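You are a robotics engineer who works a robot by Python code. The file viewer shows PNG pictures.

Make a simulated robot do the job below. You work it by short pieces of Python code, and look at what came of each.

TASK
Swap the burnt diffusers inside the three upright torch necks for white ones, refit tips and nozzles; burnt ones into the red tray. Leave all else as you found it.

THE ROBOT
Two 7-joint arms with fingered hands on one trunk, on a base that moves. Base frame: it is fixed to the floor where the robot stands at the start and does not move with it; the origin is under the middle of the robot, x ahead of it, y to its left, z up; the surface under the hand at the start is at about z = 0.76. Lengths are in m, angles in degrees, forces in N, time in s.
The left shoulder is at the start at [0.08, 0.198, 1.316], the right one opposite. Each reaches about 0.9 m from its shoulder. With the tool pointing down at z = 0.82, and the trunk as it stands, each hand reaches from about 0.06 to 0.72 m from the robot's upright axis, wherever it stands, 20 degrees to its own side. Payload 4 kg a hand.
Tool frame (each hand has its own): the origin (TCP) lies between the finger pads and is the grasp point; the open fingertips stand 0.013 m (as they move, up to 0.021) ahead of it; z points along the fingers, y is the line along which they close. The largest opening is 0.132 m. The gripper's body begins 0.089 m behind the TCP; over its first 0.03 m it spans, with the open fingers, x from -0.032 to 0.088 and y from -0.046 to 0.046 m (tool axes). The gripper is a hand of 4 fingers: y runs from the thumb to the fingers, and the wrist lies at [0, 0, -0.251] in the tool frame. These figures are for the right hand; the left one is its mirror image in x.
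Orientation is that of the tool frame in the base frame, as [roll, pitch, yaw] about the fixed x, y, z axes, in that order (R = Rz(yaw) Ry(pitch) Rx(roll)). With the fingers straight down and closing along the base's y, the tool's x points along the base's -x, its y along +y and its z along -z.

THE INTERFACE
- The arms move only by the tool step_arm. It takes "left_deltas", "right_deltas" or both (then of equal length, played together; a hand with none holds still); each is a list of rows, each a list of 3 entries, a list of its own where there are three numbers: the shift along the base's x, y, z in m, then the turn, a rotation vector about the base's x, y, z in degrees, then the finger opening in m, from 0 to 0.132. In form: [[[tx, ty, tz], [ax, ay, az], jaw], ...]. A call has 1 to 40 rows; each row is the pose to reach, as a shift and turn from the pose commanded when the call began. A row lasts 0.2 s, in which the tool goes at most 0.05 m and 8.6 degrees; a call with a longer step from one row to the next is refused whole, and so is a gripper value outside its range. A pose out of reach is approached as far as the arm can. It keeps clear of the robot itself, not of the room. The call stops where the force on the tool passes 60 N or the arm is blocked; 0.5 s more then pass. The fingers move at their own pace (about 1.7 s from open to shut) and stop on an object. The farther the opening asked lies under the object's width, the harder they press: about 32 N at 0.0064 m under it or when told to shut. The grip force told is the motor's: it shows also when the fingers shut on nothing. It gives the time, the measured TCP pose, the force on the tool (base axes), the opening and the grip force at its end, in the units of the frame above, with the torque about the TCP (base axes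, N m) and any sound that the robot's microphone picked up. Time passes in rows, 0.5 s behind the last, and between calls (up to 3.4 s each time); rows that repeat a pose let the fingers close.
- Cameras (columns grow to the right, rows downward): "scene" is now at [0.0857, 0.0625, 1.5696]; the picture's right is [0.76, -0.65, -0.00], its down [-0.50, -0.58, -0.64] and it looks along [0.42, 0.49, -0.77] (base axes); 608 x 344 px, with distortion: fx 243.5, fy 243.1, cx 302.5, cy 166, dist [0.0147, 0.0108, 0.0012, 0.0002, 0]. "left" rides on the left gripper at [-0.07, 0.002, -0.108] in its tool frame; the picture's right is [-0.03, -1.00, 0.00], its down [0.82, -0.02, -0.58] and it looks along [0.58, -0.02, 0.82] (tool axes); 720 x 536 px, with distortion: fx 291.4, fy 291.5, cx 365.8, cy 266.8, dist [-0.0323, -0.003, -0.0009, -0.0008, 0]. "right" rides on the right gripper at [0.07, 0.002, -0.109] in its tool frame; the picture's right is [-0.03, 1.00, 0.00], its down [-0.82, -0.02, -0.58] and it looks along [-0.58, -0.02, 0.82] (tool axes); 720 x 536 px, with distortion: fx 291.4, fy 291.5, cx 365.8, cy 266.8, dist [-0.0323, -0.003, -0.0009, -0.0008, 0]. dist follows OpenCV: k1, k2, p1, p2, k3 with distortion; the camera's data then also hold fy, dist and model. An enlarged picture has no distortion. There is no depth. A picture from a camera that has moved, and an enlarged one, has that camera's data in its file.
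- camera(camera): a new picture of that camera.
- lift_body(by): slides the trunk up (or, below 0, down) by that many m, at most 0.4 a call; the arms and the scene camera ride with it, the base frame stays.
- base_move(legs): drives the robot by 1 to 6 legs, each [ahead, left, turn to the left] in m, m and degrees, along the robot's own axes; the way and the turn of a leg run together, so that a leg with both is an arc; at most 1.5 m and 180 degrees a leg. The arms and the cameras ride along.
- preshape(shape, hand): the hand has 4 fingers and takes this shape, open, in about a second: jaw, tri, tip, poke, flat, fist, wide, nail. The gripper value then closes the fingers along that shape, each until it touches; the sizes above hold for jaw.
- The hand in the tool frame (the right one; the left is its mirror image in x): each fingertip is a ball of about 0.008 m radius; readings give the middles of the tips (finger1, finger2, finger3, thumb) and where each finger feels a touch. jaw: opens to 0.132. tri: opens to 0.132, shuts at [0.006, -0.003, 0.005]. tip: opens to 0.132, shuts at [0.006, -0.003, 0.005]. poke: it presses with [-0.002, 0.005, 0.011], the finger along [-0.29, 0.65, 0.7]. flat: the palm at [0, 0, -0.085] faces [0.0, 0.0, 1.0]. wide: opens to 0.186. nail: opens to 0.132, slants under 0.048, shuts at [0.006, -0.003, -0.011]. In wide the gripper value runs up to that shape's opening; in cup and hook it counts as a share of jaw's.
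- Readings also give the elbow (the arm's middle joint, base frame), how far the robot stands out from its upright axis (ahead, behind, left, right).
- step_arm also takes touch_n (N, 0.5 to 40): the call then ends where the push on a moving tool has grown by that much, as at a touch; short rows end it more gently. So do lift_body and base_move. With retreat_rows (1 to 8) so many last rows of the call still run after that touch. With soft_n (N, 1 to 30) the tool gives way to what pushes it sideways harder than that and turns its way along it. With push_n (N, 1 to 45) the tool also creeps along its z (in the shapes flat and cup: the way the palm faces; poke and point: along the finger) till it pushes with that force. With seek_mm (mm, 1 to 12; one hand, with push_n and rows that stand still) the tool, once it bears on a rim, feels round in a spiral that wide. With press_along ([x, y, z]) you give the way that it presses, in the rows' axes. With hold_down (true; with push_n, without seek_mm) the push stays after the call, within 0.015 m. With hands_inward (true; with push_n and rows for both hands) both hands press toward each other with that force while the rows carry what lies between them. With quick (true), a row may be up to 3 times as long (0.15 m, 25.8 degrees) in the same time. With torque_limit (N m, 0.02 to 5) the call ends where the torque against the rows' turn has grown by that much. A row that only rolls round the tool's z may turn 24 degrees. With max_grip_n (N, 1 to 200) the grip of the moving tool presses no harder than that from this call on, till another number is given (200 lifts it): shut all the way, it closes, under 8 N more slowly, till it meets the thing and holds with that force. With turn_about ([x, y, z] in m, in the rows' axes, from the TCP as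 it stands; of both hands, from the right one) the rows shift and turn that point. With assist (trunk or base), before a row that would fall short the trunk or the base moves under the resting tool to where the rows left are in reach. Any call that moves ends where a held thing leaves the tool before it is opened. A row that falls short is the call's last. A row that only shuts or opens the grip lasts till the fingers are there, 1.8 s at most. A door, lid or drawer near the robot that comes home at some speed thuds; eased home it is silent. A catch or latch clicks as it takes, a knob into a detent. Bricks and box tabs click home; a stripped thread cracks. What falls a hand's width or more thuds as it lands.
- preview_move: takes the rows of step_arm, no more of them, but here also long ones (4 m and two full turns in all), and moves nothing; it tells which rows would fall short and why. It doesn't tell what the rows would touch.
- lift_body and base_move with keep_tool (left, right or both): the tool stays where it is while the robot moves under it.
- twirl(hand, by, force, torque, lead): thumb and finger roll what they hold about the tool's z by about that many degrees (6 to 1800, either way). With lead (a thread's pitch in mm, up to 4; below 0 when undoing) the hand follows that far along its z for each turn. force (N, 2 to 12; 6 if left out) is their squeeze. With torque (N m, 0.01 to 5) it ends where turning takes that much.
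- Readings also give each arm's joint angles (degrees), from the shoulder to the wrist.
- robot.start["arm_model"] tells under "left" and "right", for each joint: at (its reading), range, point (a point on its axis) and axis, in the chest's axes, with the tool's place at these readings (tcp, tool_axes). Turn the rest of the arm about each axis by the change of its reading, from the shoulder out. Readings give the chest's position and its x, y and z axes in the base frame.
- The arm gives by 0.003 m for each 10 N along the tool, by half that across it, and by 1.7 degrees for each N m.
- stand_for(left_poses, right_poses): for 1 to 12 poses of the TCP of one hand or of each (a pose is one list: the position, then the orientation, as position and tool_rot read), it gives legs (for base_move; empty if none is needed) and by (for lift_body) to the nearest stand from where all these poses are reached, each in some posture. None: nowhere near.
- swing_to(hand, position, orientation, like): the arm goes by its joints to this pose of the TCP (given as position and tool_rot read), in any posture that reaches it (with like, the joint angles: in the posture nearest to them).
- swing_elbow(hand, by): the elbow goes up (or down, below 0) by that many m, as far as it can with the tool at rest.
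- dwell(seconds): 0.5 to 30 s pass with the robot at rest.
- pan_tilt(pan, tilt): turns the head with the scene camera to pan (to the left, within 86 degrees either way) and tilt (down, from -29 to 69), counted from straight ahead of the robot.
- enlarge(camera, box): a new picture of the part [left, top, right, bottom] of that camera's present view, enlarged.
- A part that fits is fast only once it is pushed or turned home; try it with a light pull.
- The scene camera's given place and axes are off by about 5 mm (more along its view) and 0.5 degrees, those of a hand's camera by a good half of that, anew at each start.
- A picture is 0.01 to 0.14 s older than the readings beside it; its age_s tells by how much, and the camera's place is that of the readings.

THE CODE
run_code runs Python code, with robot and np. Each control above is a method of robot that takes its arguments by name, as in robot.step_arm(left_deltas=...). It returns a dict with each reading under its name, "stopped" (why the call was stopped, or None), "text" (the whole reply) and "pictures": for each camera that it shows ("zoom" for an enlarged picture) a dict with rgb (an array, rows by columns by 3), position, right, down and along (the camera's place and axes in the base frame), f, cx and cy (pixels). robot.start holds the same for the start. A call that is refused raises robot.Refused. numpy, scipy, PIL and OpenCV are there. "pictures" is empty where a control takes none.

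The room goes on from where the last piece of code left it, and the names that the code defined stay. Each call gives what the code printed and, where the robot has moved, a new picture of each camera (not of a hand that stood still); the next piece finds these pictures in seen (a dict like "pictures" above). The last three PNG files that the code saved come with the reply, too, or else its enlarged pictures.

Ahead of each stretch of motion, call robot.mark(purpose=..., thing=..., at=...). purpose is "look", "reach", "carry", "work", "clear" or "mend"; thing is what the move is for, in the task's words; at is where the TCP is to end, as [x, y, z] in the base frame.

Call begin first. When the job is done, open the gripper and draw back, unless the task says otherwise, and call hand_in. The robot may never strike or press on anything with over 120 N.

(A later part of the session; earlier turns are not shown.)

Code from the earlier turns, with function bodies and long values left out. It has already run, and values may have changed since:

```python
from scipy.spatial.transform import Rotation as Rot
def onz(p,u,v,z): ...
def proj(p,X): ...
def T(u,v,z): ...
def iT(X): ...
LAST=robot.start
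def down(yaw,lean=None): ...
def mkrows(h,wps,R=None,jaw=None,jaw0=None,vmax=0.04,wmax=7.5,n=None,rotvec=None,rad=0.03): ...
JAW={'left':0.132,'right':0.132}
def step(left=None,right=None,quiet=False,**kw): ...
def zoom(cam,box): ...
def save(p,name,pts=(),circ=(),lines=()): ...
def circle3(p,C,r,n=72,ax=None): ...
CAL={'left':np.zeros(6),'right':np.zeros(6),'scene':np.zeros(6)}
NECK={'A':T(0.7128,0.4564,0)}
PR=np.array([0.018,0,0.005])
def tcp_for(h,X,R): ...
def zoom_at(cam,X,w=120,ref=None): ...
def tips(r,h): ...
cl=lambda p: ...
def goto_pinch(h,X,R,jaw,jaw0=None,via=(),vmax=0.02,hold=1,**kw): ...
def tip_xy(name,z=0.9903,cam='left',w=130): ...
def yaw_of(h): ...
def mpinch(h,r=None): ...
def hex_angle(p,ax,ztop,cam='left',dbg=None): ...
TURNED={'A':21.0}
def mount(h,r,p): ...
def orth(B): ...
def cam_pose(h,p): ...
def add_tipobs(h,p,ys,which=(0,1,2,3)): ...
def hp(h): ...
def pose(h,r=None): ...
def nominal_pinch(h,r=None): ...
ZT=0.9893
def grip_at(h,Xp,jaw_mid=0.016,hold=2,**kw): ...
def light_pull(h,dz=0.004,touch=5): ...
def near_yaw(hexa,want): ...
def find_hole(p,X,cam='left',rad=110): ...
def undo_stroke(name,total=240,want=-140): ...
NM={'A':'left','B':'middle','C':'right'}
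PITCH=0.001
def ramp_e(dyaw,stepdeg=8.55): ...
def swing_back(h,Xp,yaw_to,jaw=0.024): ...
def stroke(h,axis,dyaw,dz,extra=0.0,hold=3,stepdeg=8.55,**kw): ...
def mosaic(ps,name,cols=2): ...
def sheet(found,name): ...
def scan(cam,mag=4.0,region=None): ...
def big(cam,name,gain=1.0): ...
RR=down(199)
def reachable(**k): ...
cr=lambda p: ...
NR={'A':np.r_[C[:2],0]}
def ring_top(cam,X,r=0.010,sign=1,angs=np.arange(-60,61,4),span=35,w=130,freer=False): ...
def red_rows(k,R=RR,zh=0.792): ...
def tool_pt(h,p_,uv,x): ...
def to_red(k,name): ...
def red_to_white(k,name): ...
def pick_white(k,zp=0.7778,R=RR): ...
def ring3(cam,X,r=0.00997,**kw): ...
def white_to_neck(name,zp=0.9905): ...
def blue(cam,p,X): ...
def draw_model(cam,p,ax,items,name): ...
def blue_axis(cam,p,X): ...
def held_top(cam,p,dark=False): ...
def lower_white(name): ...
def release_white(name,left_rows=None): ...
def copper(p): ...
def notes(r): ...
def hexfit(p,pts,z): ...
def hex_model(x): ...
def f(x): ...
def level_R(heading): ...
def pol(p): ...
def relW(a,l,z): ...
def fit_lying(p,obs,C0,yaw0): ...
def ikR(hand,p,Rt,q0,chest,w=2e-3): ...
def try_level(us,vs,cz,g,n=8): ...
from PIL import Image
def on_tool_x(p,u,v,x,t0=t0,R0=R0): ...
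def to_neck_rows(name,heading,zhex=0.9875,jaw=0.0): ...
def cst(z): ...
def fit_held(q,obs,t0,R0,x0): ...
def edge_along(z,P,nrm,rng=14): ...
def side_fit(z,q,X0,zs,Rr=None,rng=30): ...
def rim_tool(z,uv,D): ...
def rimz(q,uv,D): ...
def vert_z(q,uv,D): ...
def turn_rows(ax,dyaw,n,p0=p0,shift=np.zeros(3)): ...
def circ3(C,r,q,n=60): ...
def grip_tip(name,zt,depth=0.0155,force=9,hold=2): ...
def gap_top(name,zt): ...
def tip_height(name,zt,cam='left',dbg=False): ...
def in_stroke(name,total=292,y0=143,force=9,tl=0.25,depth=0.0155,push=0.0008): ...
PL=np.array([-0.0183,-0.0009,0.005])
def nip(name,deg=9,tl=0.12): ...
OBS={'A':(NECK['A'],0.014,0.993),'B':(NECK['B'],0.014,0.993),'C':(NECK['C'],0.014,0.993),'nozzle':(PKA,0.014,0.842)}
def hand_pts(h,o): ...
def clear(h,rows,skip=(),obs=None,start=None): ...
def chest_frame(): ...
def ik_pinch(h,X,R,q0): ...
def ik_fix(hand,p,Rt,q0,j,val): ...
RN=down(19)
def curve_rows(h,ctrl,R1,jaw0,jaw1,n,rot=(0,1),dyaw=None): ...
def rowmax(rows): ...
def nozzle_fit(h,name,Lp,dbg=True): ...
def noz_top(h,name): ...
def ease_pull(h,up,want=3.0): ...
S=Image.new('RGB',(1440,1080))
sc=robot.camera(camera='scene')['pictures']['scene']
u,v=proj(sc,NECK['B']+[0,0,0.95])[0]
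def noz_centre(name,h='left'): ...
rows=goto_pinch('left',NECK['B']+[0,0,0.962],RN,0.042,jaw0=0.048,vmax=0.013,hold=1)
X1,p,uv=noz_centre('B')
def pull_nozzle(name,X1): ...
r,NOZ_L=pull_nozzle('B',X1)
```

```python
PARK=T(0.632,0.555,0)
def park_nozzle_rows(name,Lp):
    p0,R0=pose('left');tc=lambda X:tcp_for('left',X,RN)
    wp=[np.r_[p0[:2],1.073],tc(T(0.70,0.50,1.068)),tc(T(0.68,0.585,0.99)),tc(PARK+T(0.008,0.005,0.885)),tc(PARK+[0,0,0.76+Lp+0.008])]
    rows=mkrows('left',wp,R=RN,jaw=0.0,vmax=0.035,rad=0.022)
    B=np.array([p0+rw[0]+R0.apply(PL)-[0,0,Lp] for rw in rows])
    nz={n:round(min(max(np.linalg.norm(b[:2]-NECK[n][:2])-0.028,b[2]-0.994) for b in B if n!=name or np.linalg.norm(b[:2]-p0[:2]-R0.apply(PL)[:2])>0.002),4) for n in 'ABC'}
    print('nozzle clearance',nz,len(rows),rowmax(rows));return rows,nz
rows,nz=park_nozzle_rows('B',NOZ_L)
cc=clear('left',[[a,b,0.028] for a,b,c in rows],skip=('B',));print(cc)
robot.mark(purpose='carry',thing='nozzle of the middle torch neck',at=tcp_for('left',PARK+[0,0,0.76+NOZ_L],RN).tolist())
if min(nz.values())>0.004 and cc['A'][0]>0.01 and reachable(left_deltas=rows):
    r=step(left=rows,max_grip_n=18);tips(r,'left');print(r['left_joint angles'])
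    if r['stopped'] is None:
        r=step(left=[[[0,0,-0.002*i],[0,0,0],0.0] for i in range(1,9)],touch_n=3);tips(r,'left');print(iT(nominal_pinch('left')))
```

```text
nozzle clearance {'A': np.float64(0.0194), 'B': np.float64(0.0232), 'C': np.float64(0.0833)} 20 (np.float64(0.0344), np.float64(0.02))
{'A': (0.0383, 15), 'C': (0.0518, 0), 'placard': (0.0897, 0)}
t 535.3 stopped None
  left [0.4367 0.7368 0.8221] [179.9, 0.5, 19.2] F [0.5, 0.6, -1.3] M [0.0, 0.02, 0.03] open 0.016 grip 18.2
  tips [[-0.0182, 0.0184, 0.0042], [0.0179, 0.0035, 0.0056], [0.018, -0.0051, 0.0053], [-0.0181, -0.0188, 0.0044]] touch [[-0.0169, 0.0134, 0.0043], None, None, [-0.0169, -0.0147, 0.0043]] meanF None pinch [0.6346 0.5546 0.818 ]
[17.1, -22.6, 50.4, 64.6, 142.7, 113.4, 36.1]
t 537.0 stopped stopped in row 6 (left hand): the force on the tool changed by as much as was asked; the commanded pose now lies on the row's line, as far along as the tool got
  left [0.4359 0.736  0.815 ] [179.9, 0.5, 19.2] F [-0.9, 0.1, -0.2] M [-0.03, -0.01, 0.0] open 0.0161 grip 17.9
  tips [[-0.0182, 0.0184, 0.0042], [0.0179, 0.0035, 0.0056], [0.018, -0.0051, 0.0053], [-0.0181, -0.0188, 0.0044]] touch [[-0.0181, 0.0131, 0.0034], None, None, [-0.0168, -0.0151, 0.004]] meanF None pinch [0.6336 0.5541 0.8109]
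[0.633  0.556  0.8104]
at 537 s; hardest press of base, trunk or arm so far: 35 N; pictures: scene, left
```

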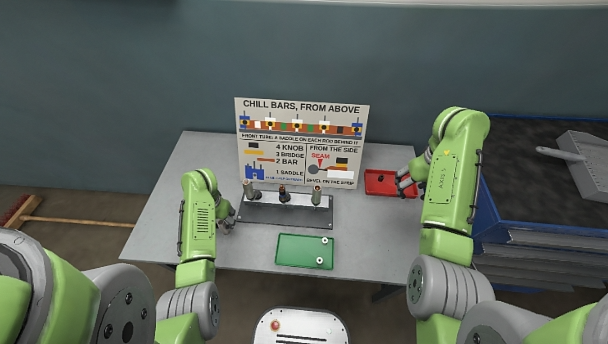

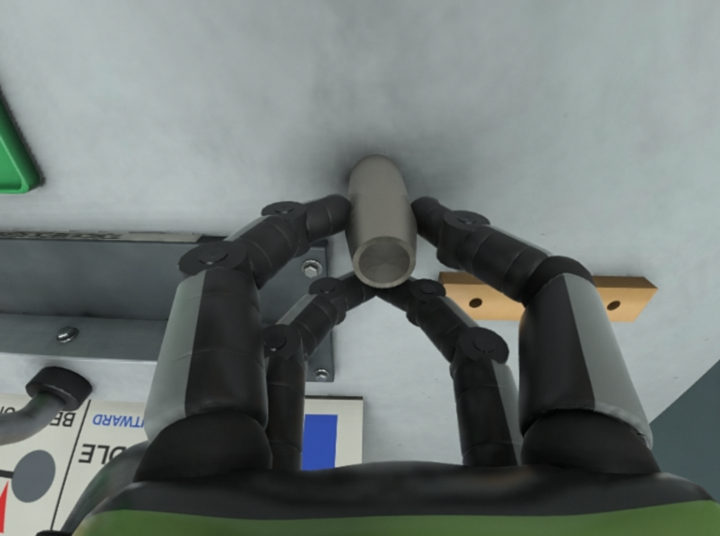

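```python
PKB=np.r_[nominal_pinch('left')[:2],0];OBS['nozzle']=(PKB,0.014,0.843)
pl_=robot.camera(camera='left')['pictures']['left']
print([iT(onz(cl(pl_),u,v,0.78)) for u,v in ((475,302),(614,306))])
def curve_rows(h,ctrl,R1,jaw0,jaw1,n,rot=(0,1),dyaw=None,ease=0.6,rease=0.3):
    """pinch along a Bezier curve through control points, turning about the pinch"""
    from math import comb
    p0,R0=pose(h);Pv=PL if h=='left' else PR;P=np.array([p0+R0.apply(Pv)]+list(ctrl));k=len(P)-1
    t=np.linspace(0,1,400)[:,None];B=sum(comb(k,i)*t**i*(1-t)**(k-i)*P[i] for i in range(k+1))
    s=np.r_[0,np.cumsum(np.linalg.norm(np.diff(B,axis=0),axis=1))];s/=s[-1]
    rv=(R1*R0.inv()).as_rotvec() if dyaw is None else np.radians([0,0,dyaw]);rows=[]
    sm=lambda x,a:x*x*(3-2*x)*a+(1-a)*x
    for i in range(1,n+1):
        x=i/n;e=sm(x,ease);er=sm(np.clip((x-rot[0])/(rot[1]-rot[0]),0,1),rease)
        Pp=np.array([np.interp(e,s,B[:,j]) for j in range(3)]);Ri=Rot.from_rotvec(rv*er)*R0
        rows.append([(Pp-Ri.apply(Pv)-p0).tolist(),np.degrees(rv*er).tolist(),float(jaw0+(jaw1-jaw0)*e)])
    return rows
def j_along(h,rows,every=3):
    p0,R0=pose(h);c,A=chest_frame();q=np.array(LAST[h+'_joint angles']);out=[]
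    for i,rw in enumerate(rows):
        Ri=Rot.from_rotvec(np.radians(rw[1]))*R0;q,e1,e2=ikR(h,A.T@(p0+rw[0]-c),Rot.from_matrix(A.T)*Ri,q,np.zeros(3));out.append(np.r_[q,e1])
    out=np.array(out);print('j min',np.round(out.min(0)),'max',np.round(out.max(0)));return out
def to_tip_rows(name,y1):
    P0=nominal_pinch('left');N=NECK[name]
    return curve_rows('left',[P0+[0,0,0.11],T(0.70,0.60,0.86),T(0.735,0.60,1.07),T(0.72,0.50,1.09),N+[0,0,1.06],N+[0,0,1.05],N+[0,0,0.975]],None,0.048,0.026,30,rot=(0.08,1.0),dyaw=y1-yaw_of('left'),rease=0.3)
OBS['B']=(NECK['B'],0.007,0.99)
rows=to_tip_rows('B',-170);print(rowmax(rows),clear('left',rows));J=j_along('left',rows);print(reachable(left_deltas=rows))
```

```text
[array([0.7073, 0.6236, 0.78  ]), array([0.7088, 0.7206, 0.78  ])]
(np.float64(0.0206), np.float64(7.88)) {'A': (0.0247, 14), 'B': (0.0051, 29), 'C': (0.0459, 29), 'nozzle': (0.0079, 3), 'placard': (0.0538, 21)}
j min [ -16.  -26.   50.   40.  112.  113. -134.    0.] max [ 17. -22.  94.  65. 143. 157.  36.   0.]
True
at 537 s; hardest press of base, trunk or arm so far: 35 N; pictures: scene
```

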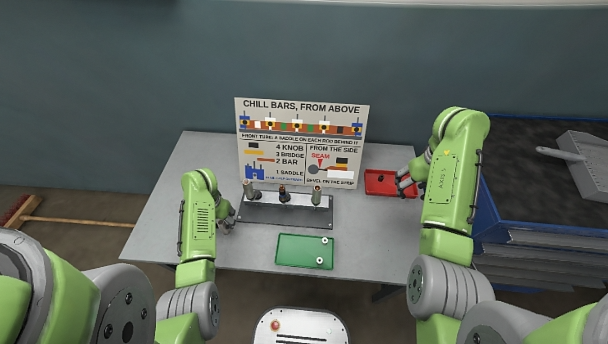

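```python
def to_tip_rows(name,y1):
    P0=nominal_pinch('left');N=NECK[name]
    return curve_rows('left',[P0+[0,0,0.11],T(0.70,0.60,0.86),T(0.735,0.60,1.07),T(0.72,0.50,1.09),N+[0,0,1.06],N+[0,0,1.05],N+[0,0,1.02],N+[0,0,0.975]],None,0.048,0.03,31,rot=(0.08,0.95),dyaw=y1-yaw_of('left'),rease=0.3,ease=0.75)
rows=to_tip_rows('B',-170);cc=clear('left',rows);print(rowmax(rows),cc)
robot.mark(purpose='reach',thing='tip of the middle torch neck',at=tcp_for('left',NECK['B']+[0,0,0.974],down(-170)).tolist())
if min(v[0] for v in cc.values())>0.005 and reachable(left_deltas=rows):
    r=step(left=[[[0,0,0],[0,0,0],0.048]]*2+rows+rows[-1:]);tips(r,'left');print(r['left_joint angles'])
    X1,p,uv=tip_xy('B',z=ZT);print(iT(X1),iT(nominal_pinch('left')),tip_height('B',ZT));save(p,'z2.png',[uv])
```

```text
(np.float64(0.0208), np.float64(8.06)) {'A': (0.0229, 15), 'B': (0.0071, 30), 'C': (0.0446, 30), 'nozzle': (0.0081, 3), 'placard': (0.0534, 21)}
t 545.3 stopped None
  left [0.5436 0.5551 0.9802] [180.0, 0.0, -170.2] F [0.0, 0.6, 0.4] M [0.01, 0.0, -0.01] open 0.0308 grip 0.0
  tips [[-0.0176, 0.0244, 0.0048], [0.0183, 0.0234, 0.005], [0.0179, -0.0247, 0.0043], [-0.0184, -0.0234, 0.0048]] touch None meanF None pinch [0.7126 0.3455 0.9754]
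[-15.2, -24.6, 80.8, 52.1, 127.0, 138.7, -136.7]
[0.71   0.3462 0.9893] [0.7095 0.3445 0.9739] 0.9890477104811352
at 545 s; hardest press of base, trunk or arm so far: 35 N; pictures: scene, left, z2.png
```

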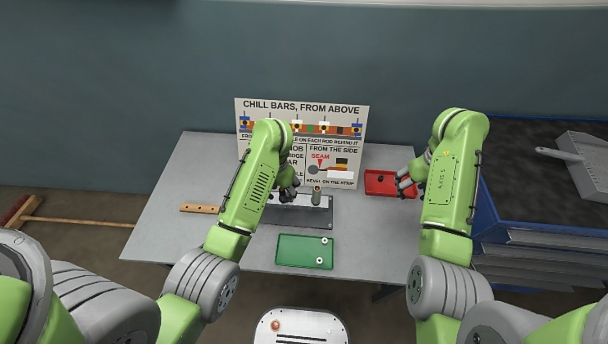

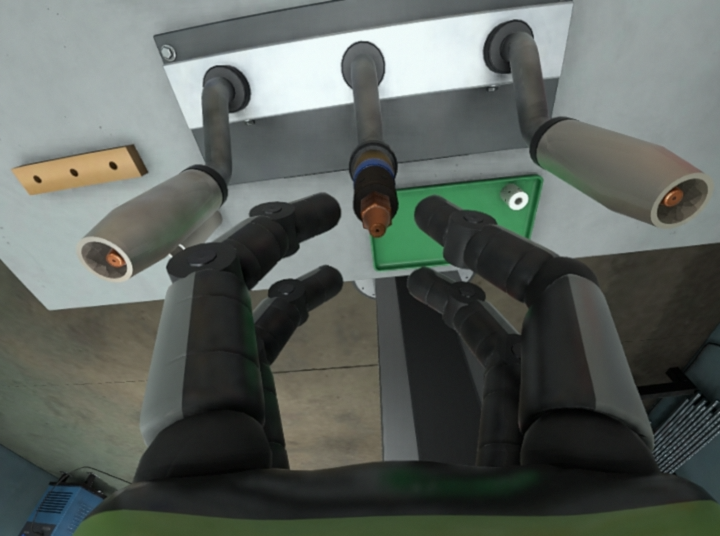

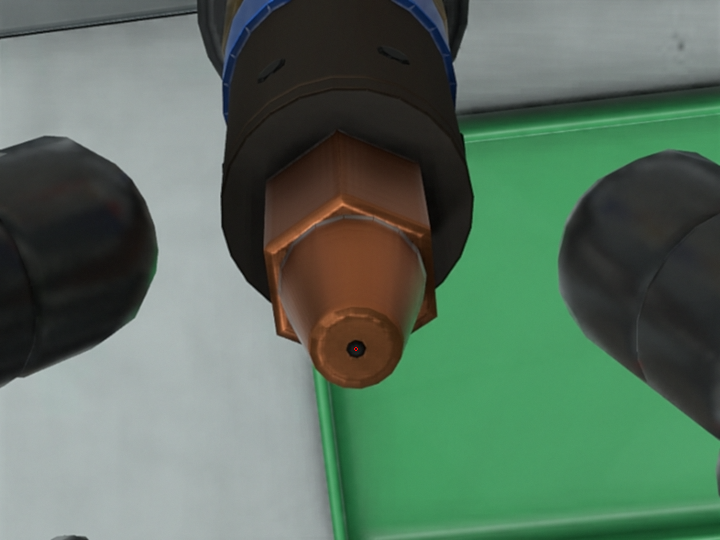

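```python
TURNED['B']=0
def first_undo(name,total=308):
    y0=yaw_of('left')
    robot.mark(purpose='work',thing='tip of the '+NM[name]+' torch neck',at=tcp_for('left',NECK[name]+[0,0,0.975],down(y0+total)).tolist())
    ax=grip_tip(name,ZT,0.0150,force=200,hold=4)
    X0,p0_,uv0=tip_xy(name,z=ZT);h0=hex_angle(p0_,X0,ZT)
    r=stroke('left',ax,10,0.0,hold=2,stepdeg=4,torque_limit=0.5)
    X1,p,uv=tip_xy(name,z=ZT);h1=hex_angle(p,X1,ZT);print('hex',h0,h1)
    if r['stopped']: return r
    r=stroke('left',ax,total-10,PITCH*(total-10)/360,hold=2,torque_limit=0.5)
    done=yaw_of('left')-y0;done+=360*(done<0);TURNED[name]+=done
    zt=ZT+PITCH*TURNED[name]/360
    X1,p,uv=tip_xy(name,z=zt);h1=hex_angle(p,X1,zt)
    print('turned',round(done),'slip (mod 60)',round(((done-(h1-h0))+30)%60-30,1),'height',round(tip_height(name,zt),4))
    S=Image.new('RGB',(1440,540));S.paste(Image.fromarray(p0_['rgb']),(0,0));S.paste(Image.fromarray(p['rgb']),(720,0));S.save('z2.png')
    return r
print(len(ramp_e(298,8.55)),len(ramp_e(308,8.55)))
r=first_undo('B')
```

```text
36 38
  shift [0.4297 1.6585 0.4374]
t 548.2 stopped None
  left [0.5451 0.5577 0.9794] [179.9, 0.0, -170.4] F [2.8, -1.7, 0.4] M [0.02, 0.07, -0.04] open 0.0087 grip 32.2
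  tips [[-0.0178, 0.0102, 0.0032], [0.0183, 0.0046, 0.0039], [0.0184, -0.0054, 0.0042], [-0.0182, -0.0117, 0.0038]] touch [[-0.0185, 0.006, 0.0027], None, None, [-0.0169, -0.0077, 0.0044]] meanF [1.98, -1.61, 0.0] pinch [0.7146 0.3462 0.9759]
  tip [0.7107 0.3448 0.9893] pinch [0.7122 0.3447 0.9732]
t 549.5 stopped None
  left [0.544  0.5531 0.9803] [179.8, -0.2, -160.3] F [7.3, -1.2, 0.4] M [-0.04, 0.06, -0.16] open 0.0087 grip 32.1
  tips [[-0.0178, 0.0102, 0.0032], [0.0183, 0.0046, 0.0039], [0.0184, -0.0054, 0.0042], [-0.0182, -0.0117, 0.0038]] touch [[-0.0175, 0.0054, 0.0031], None, None, [-0.0171, -0.0078, 0.0043]] meanF [6.01, -1.19, 0.2] pinch [0.7124 0.3453 0.9767]
  Mpinch [-0.035   0.094  -0.1071] [-15.4, -23.8, 79.3, 53.5, 125.7, 140.2, -127.9]
hex 19.0 19.0
t 557.7 stopped None
  left [0.5498 0.5693 0.981 ] [-179.9, 0.2, 137.9] F [0.6, -1.4, 0.3] M [-0.03, 0.02, -0.02] open 0.0069 grip 14.1
  tips [[-0.0177, 0.011, 0.0037], [0.0186, 0.0033, 0.0049], [0.0179, -0.0066, 0.0054], [-0.0178, -0.0123, 0.0051]] touch [[-0.0173, 0.0063, 0.0039], None, None, [-0.0171, -0.0067, 0.0054]] meanF [0.0, -0.73, 0.28] pinch [0.7132 0.3434 0.9767]
  Mpinch [-0.0228  0.0236 -0.0105] [-13.1, -8.5, 49.6, 77.3, 104.9, 165.1, 147.0]
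turned 308 slip (mod 60) 3.0 height 0.9904
at 558 s; hardest press of base, trunk or arm so far: 35 N; pictures: scene, left, z2.png
```

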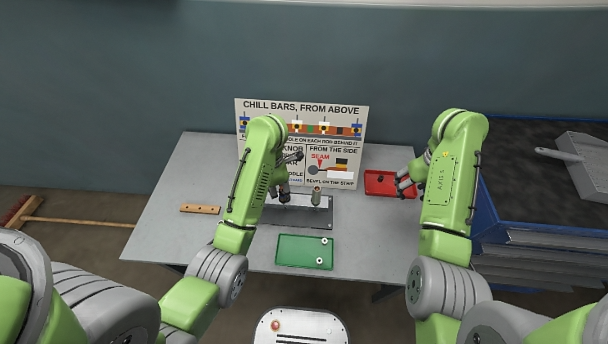

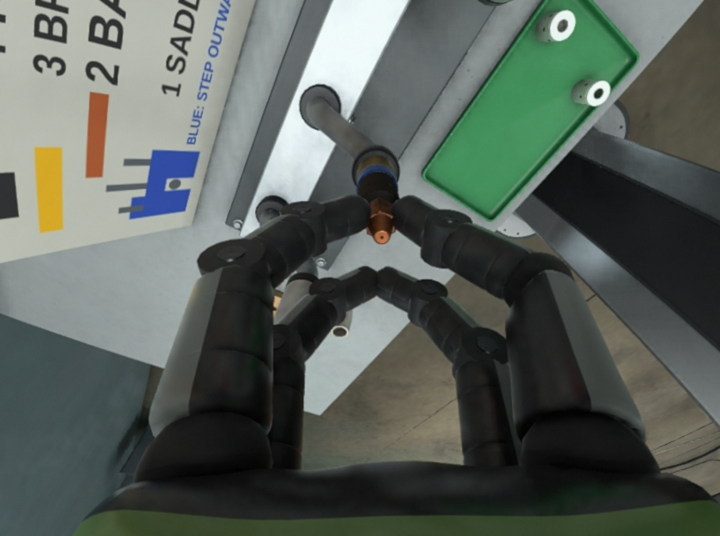

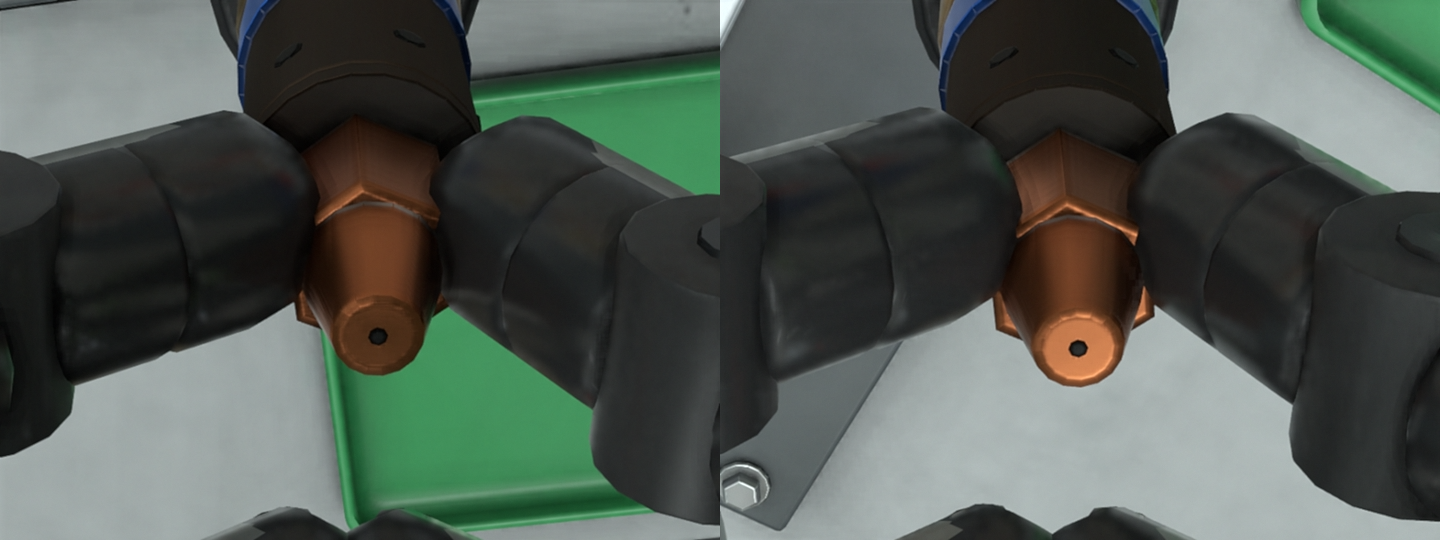

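```python
def out_stroke(name,total=308,y0=-170,force=10,depth=0.0155,lift=0.0):
    zt=ZT+PITCH*TURNED[name]/360
    robot.mark(purpose='work',thing='tip of the '+NM[name]+' torch neck',at=tcp_for('left',NECK[name]+[0,0,zt-depth],down(y0+total)).tolist())
    r=swing_back('left',NECK[name]+[0,0,zt-depth],y0)
    assert r['stopped'] is None
    ax=grip_tip(name,zt,depth,force);ya=yaw_of('left')
    X0,p0_,uv0=tip_xy(name,z=zt);h0=hex_angle(p0_,X0,zt);H0=tip_height(name,zt)
    r=stroke('left',ax,total,PITCH*total/360+lift,hold=2,torque_limit=0.4)
    done=yaw_of('left')-ya;done+=360*(done<0);TURNED[name]+=done
    zt=ZT+PITCH*TURNED[name]/360
    X1,p,uv=tip_xy(name,z=zt);h1=hex_angle(p,X1,zt)
    print('turned',round(done),'total',round(TURNED[name]),'slip (mod 60)',round(((done-(h1-h0))+30)%60-30,1),'height',round(H0,4),round(tip_height(name,zt),4))
    S=Image.new('RGB',(1440,540));S.paste(Image.fromarray(p0_['rgb']),(0,0));S.paste(Image.fromarray(p['rgb']),(720,0));S.save('z2.png')
    assert r['stopped'] is None
    return r
for k in range(3): r=out_stroke('B')
```

```text
t 566.7 stopped None
  left [0.5431 0.5546 0.9792] [-179.7, 0.1, -170.3] F [0.0, -0.1, 0.0] M [-0.02, -0.02, 0.0] open 0.0253 grip 0.0
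  shift [-0.2813  0.6829 -1.3521]
t 568.4 stopped None
  left [0.5427 0.5564 0.979 ] [-179.8, 0.1, -169.9] F [-0.1, -0.1, 0.3] M [0.0, 0.0, 0.02] open 0.0136 grip 10.0
  tips [[-0.0185, 0.012, 0.004], [0.0188, 0.0051, 0.0024], [0.0181, -0.0071, 0.0024], [-0.0184, -0.0128, 0.0048]] touch [[-0.0173, 0.0072, 0.0043], None, None, [-0.0182, -0.0069, 0.0037]] meanF [-0.42, 0.28, -0.15] pinch [0.7125 0.3461 0.9746]
  tip [0.7096 0.3453 0.9902] pinch [0.7095 0.345  0.9737]
t 576.5 stopped None
  left [0.5475 0.5728 0.9785] [-179.9, 0.0, 137.8] F [0.1, 1.1, 1.8] M [-0.06, 0.02, 0.0] open 0.0125 grip 9.9
  tips [[-0.0185, 0.012, 0.004], [0.0188, 0.0051, 0.0024], [0.0181, -0.0071, 0.0024], [-0.0194, -0.0132, 0.004]] touch [[-0.0176, 0.0077, 0.0048], None, None, [-0.0187, -0.0069, 0.0037]] meanF [0.27, 0.72, 1.5] pinch [0.7128 0.3464 0.9745]
  Mpinch [-0.0442  0.0408 -0.0128] [-12.8, -9.0, 49.8, 77.5, 104.7, 165.2, 146.6]
turned 308 total 616 slip (mod 60) 0.2 height 0.9907 0.9913
t 585.6 stopped None
  left [0.5433 0.5543 0.9823] [179.9, 0.1, -169.7] F [-0.3, -0.2, -1.5] M [0.03, 0.02, 0.01] open 0.023 grip 0.0
  shift [-1.2399  1.1894 -1.1535]
t 587.1 stopped None
  left [0.5415 0.5559 0.98  ] [179.8, 0.1, -169.6] F [0.1, 0.4, 0.5] M [0.03, -0.02, 0.03] open 0.013 grip 9.6
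  tips [[-0.0182, 0.0117, 0.004], [0.0179, 0.006, 0.0018], [0.0182, -0.006, 0.0021], [-0.0194, -0.0127, 0.0034]] touch [[-0.0183, 0.0059, 0.0041], None, None, [-0.0189, -0.0071, 0.0038]] meanF [-0.48, 0.06, -0.16] pinch [0.7115 0.346  0.9763]
  tip [0.7097 0.3465 0.991 ] pinch [0.7094 0.3464 0.9764]
t 595.6 stopped None
  left [0.5458 0.5707 0.9812] [-179.9, 0.3, 138.2] F [0.6, 0.5, 3.1] M [-0.02, -0.04, 0.02] open 0.0125 grip 9.5
  tips [[-0.0182, 0.0117, 0.004], [0.0181, 0.0062, 0.0022], [0.0182, -0.006, 0.0021], [-0.0189, -0.0122, 0.0038]] touch [[-0.0183, 0.0068, 0.0042], None, None, [-0.0189, -0.007, 0.0045]] meanF [-0.13, 0.45, 2.27] pinch [0.7107 0.3456 0.9774]
  Mpinch [ 0.0071 -0.011   0.0158] [-12.7, -9.3, 49.8, 78.1, 104.9, 165.2, 146.9]
turned 308 total 924 slip (mod 60) 2.4 height 0.9922 0.9929
t 605.0 stopped None
  left [0.544  0.5575 0.981 ] [180.0, 0.0, -169.9] F [-0.5, -0.8, 0.0] M [-0.02, 0.04, 0.02] open 0.0243 grip 0.1
  shift [-1.4745  0.6049  0.3817]
t 607.2 stopped None
  left [0.5419 0.5567 0.9815] [179.9, -0.1, -169.8] F [0.0, 3.5, 0.0] M [0.05, 0.04, 0.06] open 0.0096 grip 9.8
  tips [[-0.0187, 0.0112, 0.0051], [0.0174, 0.0057, 0.0048], [0.019, -0.0055, 0.0038], [-0.0188, -0.0145, 0.0045]] touch [[-0.0188, 0.0059, 0.0056], None, None, [-0.0187, -0.0086, 0.0045]] meanF [0.02, 1.07, -0.11] pinch [0.7119 0.3455 0.9767]
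  tip [0.7098 0.3447 0.9919] pinch [0.7099 0.3454 0.9761]
t 615.6 stopped None
  left [0.5472 0.5713 0.9827] [179.8, -0.2, 138.2] F [-0.5, 4.5, -0.7] M [0.05, 0.01, 0.03] open 0.0084 grip 9.9
  tips [[-0.0187, 0.0112, 0.0051], [0.0174, 0.0057, 0.0048], [0.019, -0.0055, 0.0038], [-0.0191, -0.0133, 0.0038]] touch [[-0.0187, 0.0061, 0.0053], None, None, [-0.0185, -0.0085, 0.0032]] meanF [-0.18, 4.93, -0.81] pinch [0.7117 0.345  0.9782]
  Mpinch [ 0.0146 -0.0015 -0.032 ] [-13.1, -9.1, 49.7, 77.7, 104.8, 164.7, 147.5]
turned 308 total 1232 slip (mod 60) 3.2 height 0.993 0.994
at 616 s; hardest press of base, trunk or arm so far: 35 N; pictures: scene, z2.png
```

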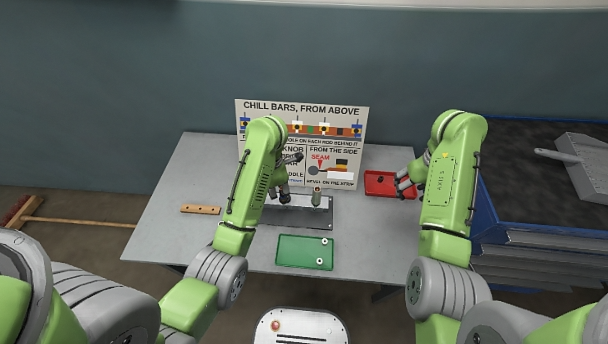

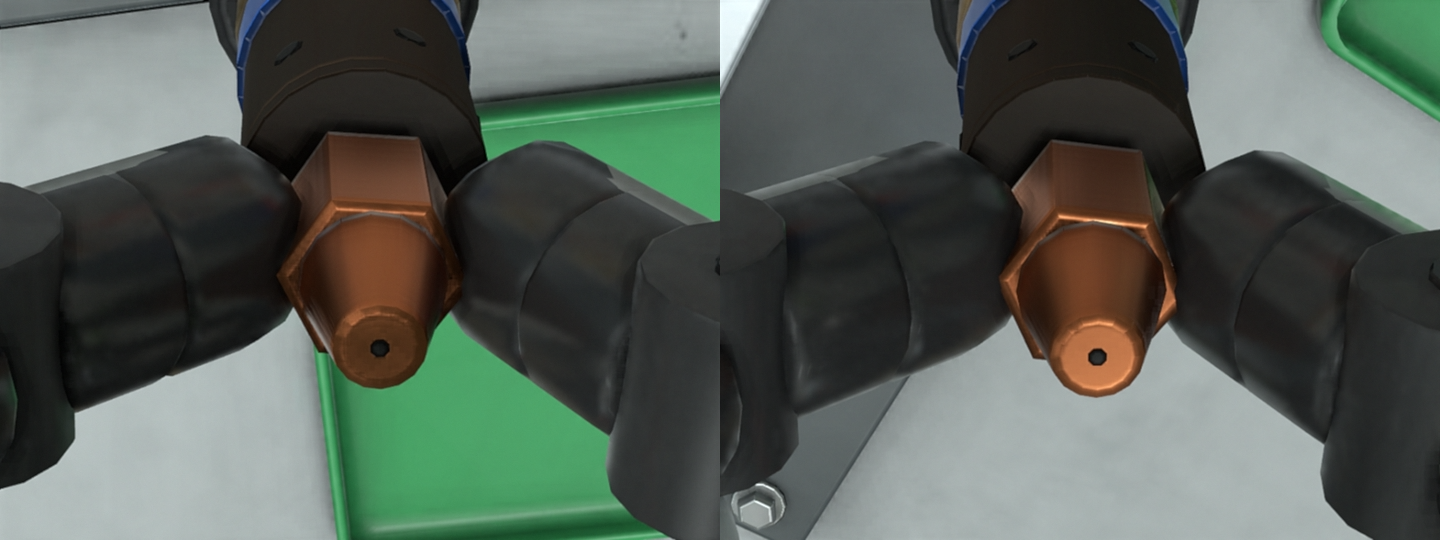

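```python
PITCH=0.00125
def pinch_off(name,zt):
    """the tip's axis in the tool frame, from the picture"""
    X1,p,uv=tip_xy(name,z=zt);t0,R0=pose('left');return R0.inv().apply(np.r_[X1[:2],nominal_pinch('left')[2]]-t0),X1,p
def last_grip(name,y0=-172):
    zt=ZT+PITCH*TURNED[name]/360
    robot.mark(purpose='work',thing='tip of the '+NM[name]+' torch neck',at=tcp_for('left',NECK[name]+[0,0,zt-0.0155],down(138)).tolist())
    r=swing_back('left',NECK[name]+[0,0,zt-0.0155],y0);assert r['stopped'] is None
    grip_tip(name,zt,0.0155,8.5,hold=3)
    off,X1,p=pinch_off(name,zt);print('axis in hand',off);save(p,'z2.png');return zt
zt=last_grip('B')
```

```text
t 626.1 stopped None
  left [0.5438 0.5539 0.9828] [179.9, -0.1, -172.4] F [0.4, -0.9, -0.7] M [0.0, 0.01, 0.01] open 0.0242 grip 0.0
  shift [-0.0489  3.1857  1.786 ]
t 628.1 stopped None
  left [0.544  0.5564 0.9842] [179.8, -0.2, -172.3] F [0.1, 1.0, -0.8] M [-0.03, 0.04, -0.02] open 0.0076 grip 9.0
  tips [[-0.0178, 0.0124, 0.0045], [0.0179, 0.0068, 0.0052], [0.0178, -0.0042, 0.0047], [-0.0185, -0.0128, 0.0052]] touch [[-0.0172, 0.0053, 0.005], None, None, [-0.0176, -0.008, 0.0054]] meanF [0.03, 0.01, -0.28] pinch [0.7133 0.3452 0.9793]
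  tip [0.71   0.3462 0.9936] pinch [0.7113 0.3461 0.9787]
axis in hand [-0.017  -0.0011  0.005 ]
at 628 s; hardest press of base, trunk or arm so far: 35 N; pictures: scene, left, z2.png
```

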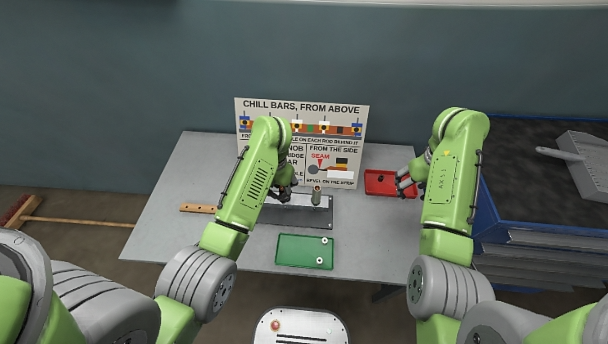

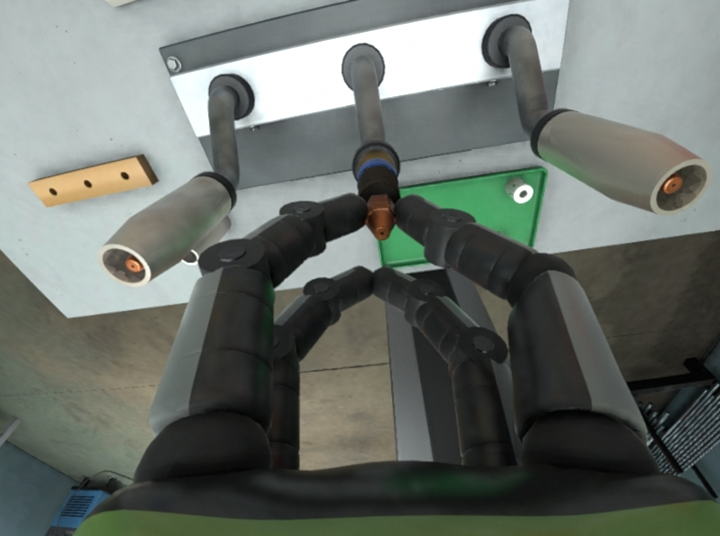

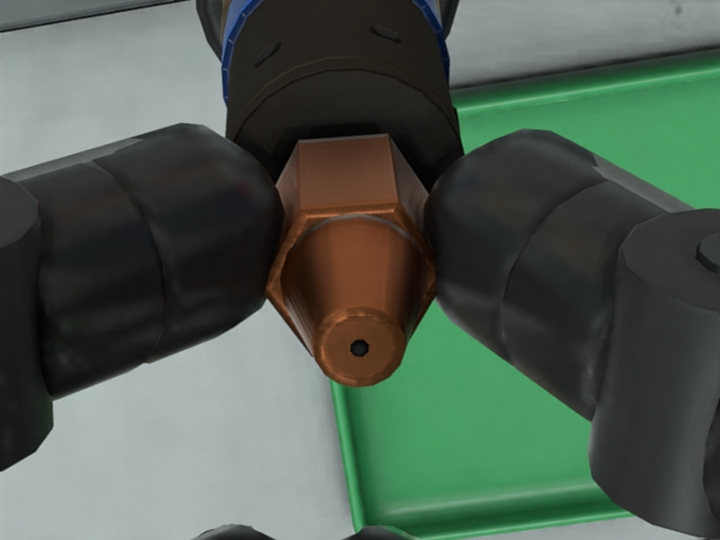

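```python
def centre_on_tip(name,zt,tol=0.0006,jaw=0.018,depth=0.0155,tries=2):
    for k in range(tries):
        off,X1,p=pinch_off(name,zt);e=off-PL;print('  off',np.round(e[:2]*1000,1))
        if abs(e[0])<tol and abs(e[1])<0.0011 and JAW['left']>0: break
        d=pose('left')[1].apply([e[0],e[1],0]);d[2]=0
        pre=[[[0,0,0],[0,0,0],jaw]] if JAW['left']==0 else []
        step(left=pre+[[d.tolist(),[0,0,0],jaw]]*2,quiet=True)
    else:
        off,X1,p=pinch_off(name,zt);print('  off',np.round((off-PL)[:2]*1000,1))
centre_on_tip('B',zt)
r=step(left=[[[0,0,0],[0,0,0],0.0]]*4,max_grip_n=8.5);tips(r,'left')
off,X1,p=pinch_off('B',zt);print('axis in hand',off,iT(nominal_pinch('left')));save(p,'z2.png')
```

```text
off [ 1.3 -0.2]
  off [-0.4  0.3]
t 631.2 stopped None
  left [0.543  0.557  0.9842] [179.8, -0.2, -172.3] F [-0.2, 0.5, -0.1] M [0.0, 0.03, 0.03] open 0.0092 grip 8.8
  tips [[-0.0177, 0.0124, 0.0052], [0.0178, 0.0062, 0.0045], [0.0176, -0.0056, 0.0038], [-0.0191, -0.0134, 0.0035]] touch [[-0.0183, 0.0054, 0.0051], None, None, [-0.018, -0.0086, 0.0039]] meanF [0.02, 0.34, 0.07] pinch [0.7127 0.3458 0.9798]
axis in hand [-0.0182 -0.0011  0.005 ] [0.7109 0.3461 0.978 ]
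at 631 s; hardest press of base, trunk or arm so far: 35 N; pictures: scene, z2.png
```

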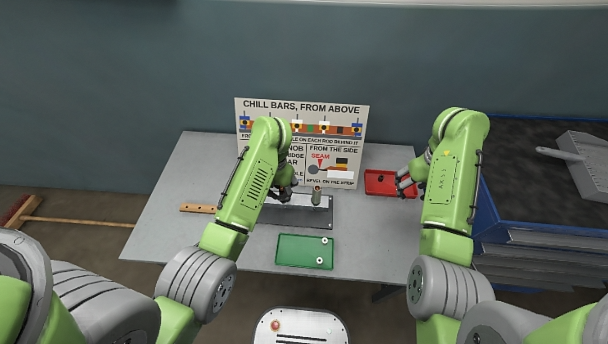

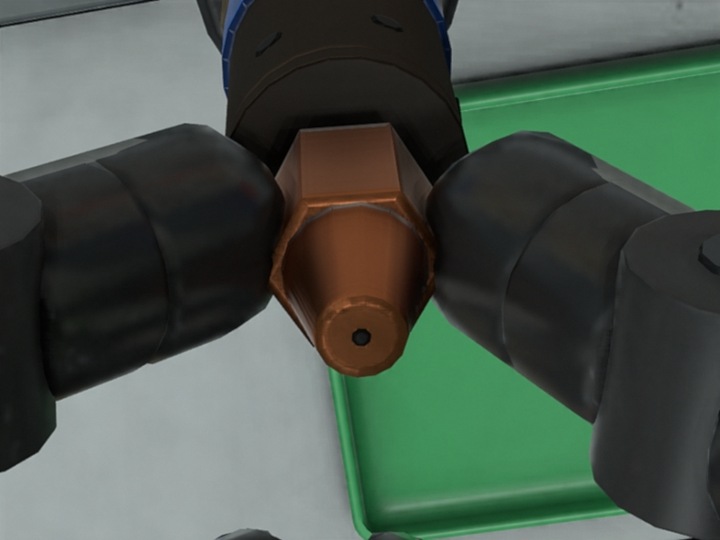

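```python
def last_stroke(name,total=310):
    zt=ZT+PITCH*TURNED[name]/360;off,X1,p0_=pinch_off(name,zt)
    r=stroke('left',X1,total,PITCH*total/360,hold=2,torque_limit=0.4);TURNED[name]+=total
    zt=ZT+PITCH*TURNED[name]/360;off,X1,p=pinch_off(name,zt);print('axis in hand',off,'height',tip_height(name,zt),notes(r))
    S=Image.new('RGB',(1440,540));S.paste(Image.fromarray(p0_['rgb']),(0,0));S.paste(Image.fromarray(p['rgb']),(720,0));S.save('z2.png');return r
r=last_stroke('B')
```

```text
t 639.9 stopped None
  left [0.5477 0.5721 0.986 ] [-179.8, 0.0, 137.7] F [0.3, -0.4, -0.1] M [0.01, -0.01, 0.0] open 0.007 grip 8.5
  tips [[-0.018, 0.0108, 0.0059], [0.0178, 0.0062, 0.0045], [0.0176, -0.0056, 0.0038], [-0.02, -0.0142, 0.0054]] touch [[-0.0189, 0.0061, 0.0064], None, None, [-0.0191, -0.0082, 0.005]] meanF [0.34, 0.03, -0.01] pinch [0.7117 0.3451 0.9804]
  Mpinch [ 0.0097 -0.0084 -0.0048] [-12.8, -9.6, 51.7, 76.2, 104.8, 165.1, 146.5]
axis in hand [-0.0184 -0.0012  0.005 ] height 0.9945684262548772 []
at 640 s; hardest press of base, trunk or arm so far: 35 N; pictures: scene, left, z2.png
```

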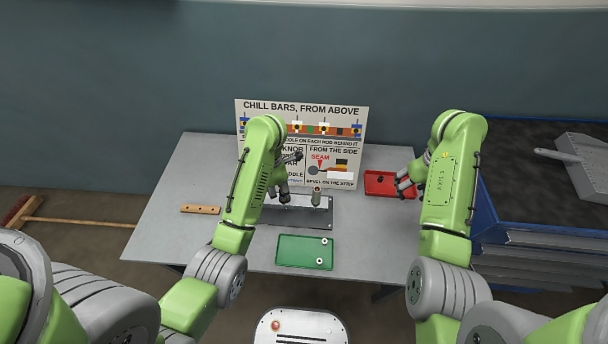

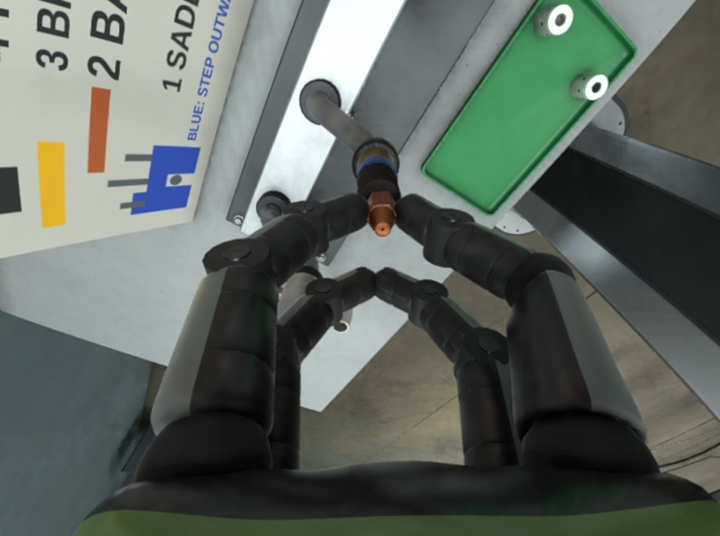

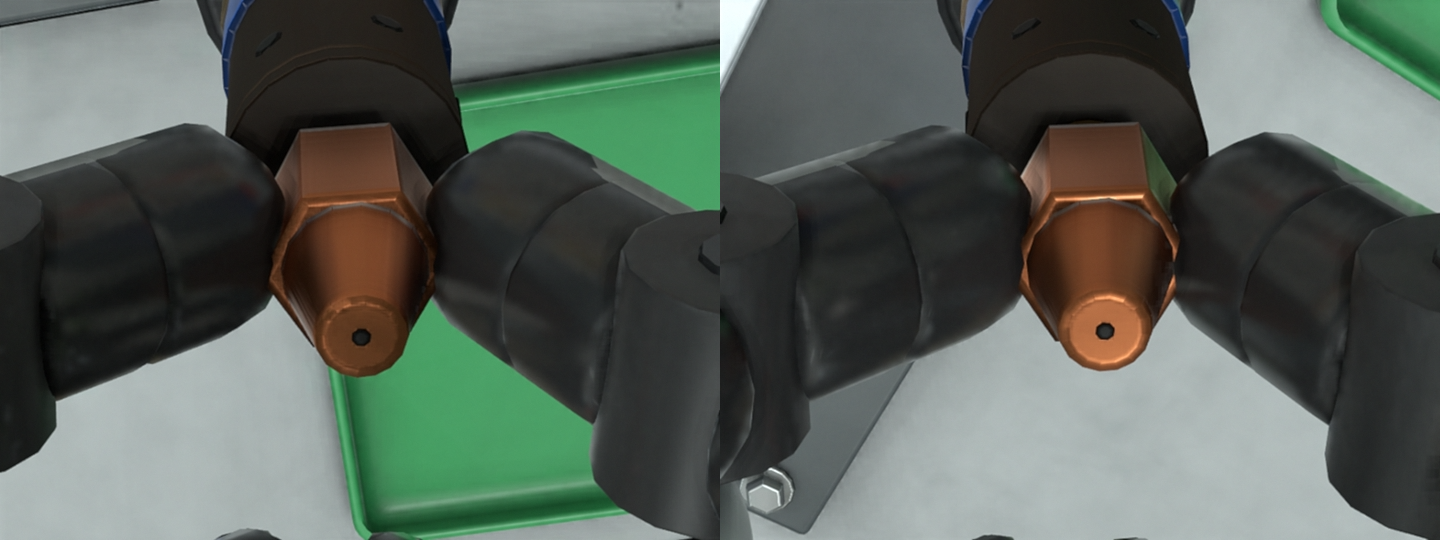

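```python
TB=[325,170,445,260]
def held_pic(): return zoom('left',TB)
def held_px(z):
    t0,R0=pose('left');X=t0+R0.apply(PL+[0,0,-0.0157]);uv=find_hole(z,X,'left');return np.round(uv,1)
h0_=held_pic();print(held_px(h0_))
z0=nominal_pinch('left')[2]
r=step(left=[[[0,0,z],[0,0,0],0.0] for z in (0.001,0.002,0.004,0.006,0.009)],touch_n=3);tips(r,'left');print('rose',nominal_pinch('left')[2]-z0,notes(r))
h1_=held_pic();print(held_px(h1_))
S=Image.new('RGB',(1440,540));S.paste(Image.fromarray(h0_['rgb']),(0,0));S.paste(Image.fromarray(h1_['rgb']),(720,0));S.save('z2.png')
```

```text
[344.7 356.5]
t 641.2 stopped None
  left [0.5471 0.5706 0.9949] [-179.8, 0.0, 137.7] F [0.0, 0.8, -0.5] M [-0.01, 0.01, -0.01] open 0.007 grip 8.1
  tips [[-0.018, 0.0108, 0.0059], [0.0178, 0.0062, 0.0045], [0.0176, -0.0056, 0.0038], [-0.02, -0.0142, 0.0054]] touch [[-0.0185, 0.0064, 0.0058], None, None, [-0.02, -0.0089, 0.0056]] meanF None pinch [0.7107 0.3439 0.9893]
rose 0.009087818470941422 []
[344.4 356.8]
at 641 s; hardest press of base, trunk or arm so far: 35 N; pictures: scene, left, z2.png
```

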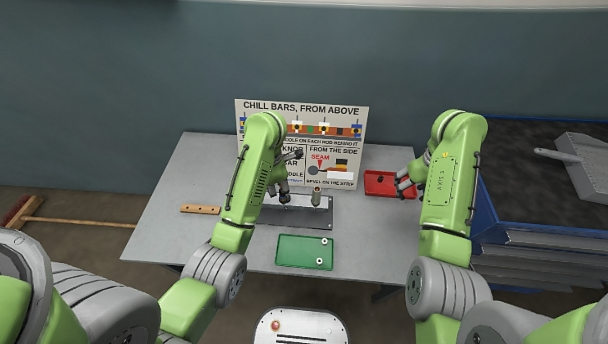

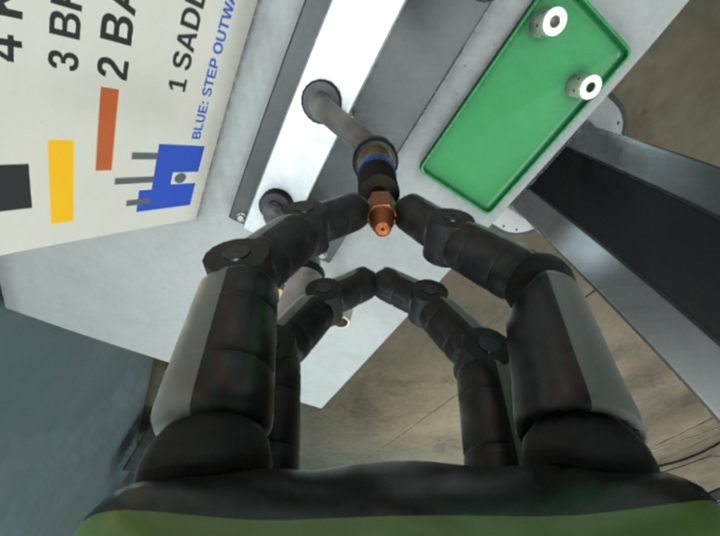

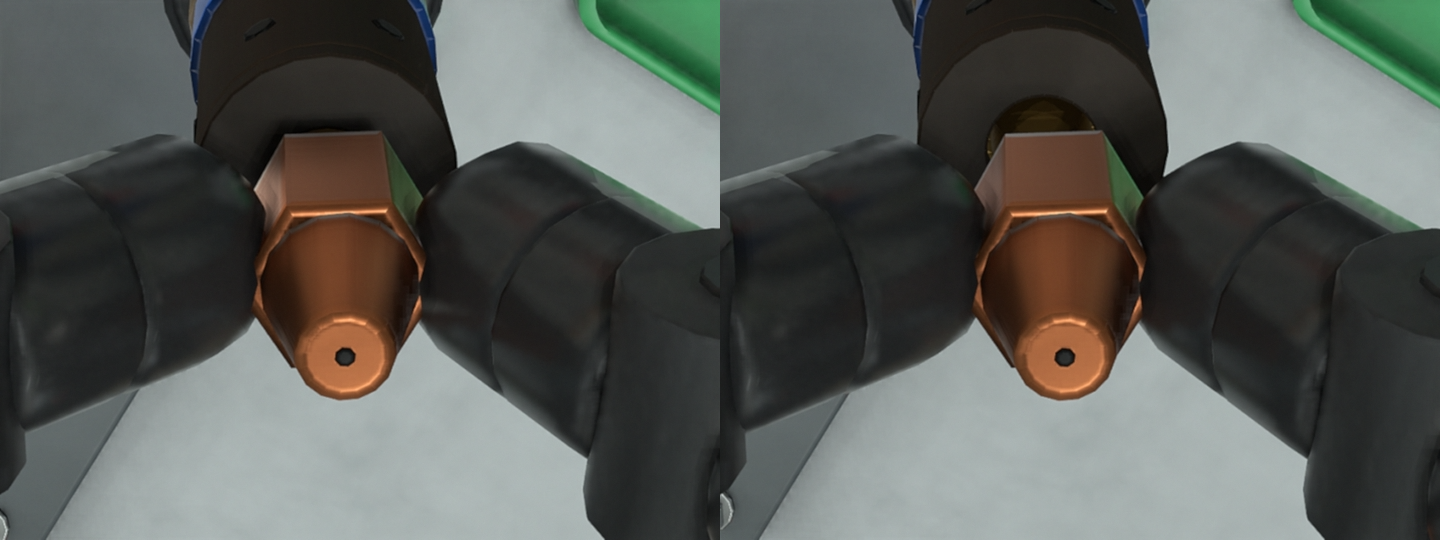

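```python
HOLE=T(0.708,0.672,0);ZB=0.78
NR['B']=NECK['B']+T(0.0040,-0.0015,0);NR['C']=NECK['C']+T(0.0040,-0.0015,0)
RT=down(138)
def tip_to_block_rows(name,n=18):
    P0=nominal_pinch('left')
    return curve_rows('left',[P0+[0,0,0.07],NECK['A']+[0,0,1.08],T(0.71,0.66,1.08),HOLE+[0,0,0.95],HOLE+[0,0,ZB+0.0145+0.028]],RT,0,0,n,ease=0.8)
def right_to_neck_rows(name,n=15,zp=1.012):
    P0=nominal_pinch('right')
    return curve_rows('right',[P0+T(0,0.1,0.03),NR[name]+T(0,-0.06,1.05),NR[name]+[0,0,1.04],NR[name]+[0,0,zp]],RR,JAW['right'],0.036,n,ease=0.8)
rl=tip_to_block_rows('B');rr_=[[[0,0,0],[0,0,0],JAW['right']]]*3+right_to_neck_rows('B')
p0,R0=pose('left');St=np.array([p0+rw[0]+R0.apply(PL)-[0,0,0.0145] for rw in rl])
print('stud over A',min(max(np.linalg.norm(b[:2]-NECK['A'][:2])-0.021,b[2]-0.994) for b in St))
print(rowmax(rl),clear('left',rl),rowmax(rr_),clear('right',rr_));J=j_along('left',rl);print(reachable(left_deltas=rl,right_deltas=rr_))
```

```text
stud over A 0.04269219303431515
(np.float64(0.0394), np.float64(0.03)) {'A': (0.04, 3), 'B': (0.0031, 0), 'C': (0.0796, 0), 'nozzle': (0.0803, 17), 'placard': (0.0635, 0)} (np.float64(0.0365), np.float64(0.03)) {'A': (0.0577, 17), 'B': (0.0203, 17), 'C': (0.036, 13), 'nozzle': (0.2458, 17), 'placard': (0.0844, 17)}
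j min [-12. -23.  39.  46. 107. 107. 124.   0.] max [ 32.   3.  90.  68. 146. 163. 148.   0.]
True
at 641 s; hardest press of base, trunk or arm so far: 35 N; pictures: scene
```

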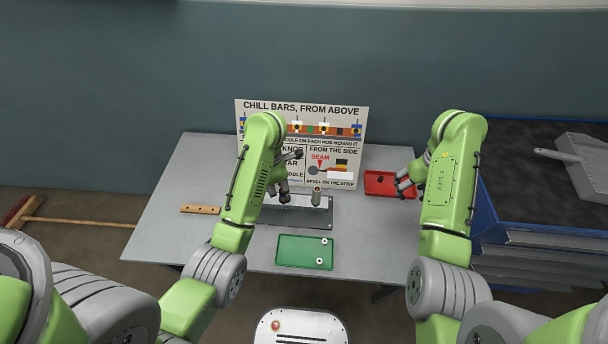

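```python
robot.mark(purpose='carry',thing='tip of the middle torch neck',at=tcp_for('left',HOLE+[0,0,ZB+0.008],RT).tolist())
r=step(left=rl+rl[-1:],right=rr_);tips(r,'left');print(r['left_joint angles'],r['right_joint angles'])
h2_=held_pic();print(held_px(h2_))
pk=zoom_at('left',HOLE+[0,0,ZB+0.005],w=130);save(pk,'z2.png',lines=[circle3(cl(pk),HOLE+[0,0,ZB],0.004)])
```

```text
t 645.9 stopped None
  left [0.4384 0.8779 0.8283] [179.8, 0.0, 138.0] F [-0.6, -0.1, -0.2] M [0.0, 0.03, -0.03] open 0.007 grip 8.4
  right [0.5799 0.563  1.0159] [-179.8, -0.1, -160.8] F [-0.2, -0.5, 0.1] M [0.02, -0.01, 0.01] open 0.0371 grip 0.2
  tips [[-0.018, 0.0108, 0.0059], [0.0178, 0.0062, 0.0045], [0.0176, -0.0056, 0.0038], [-0.02, -0.0142, 0.0054]] touch [[-0.0187, 0.0055, 0.0056], None, None, [-0.0188, -0.0075, 0.005]] meanF None pinch [0.7081 0.6699 0.8226]
[31.8, 2.8, 36.9, 49.8, 145.4, 108.3, 142.9] [-34.6, 12.2, 55.8, 41.8, 124.7, 141.8, 68.8]
[342.4 356.3]
at 646 s; hardest press of base, trunk or arm so far: 35 N; pictures: scene, right, left, z2.png
```

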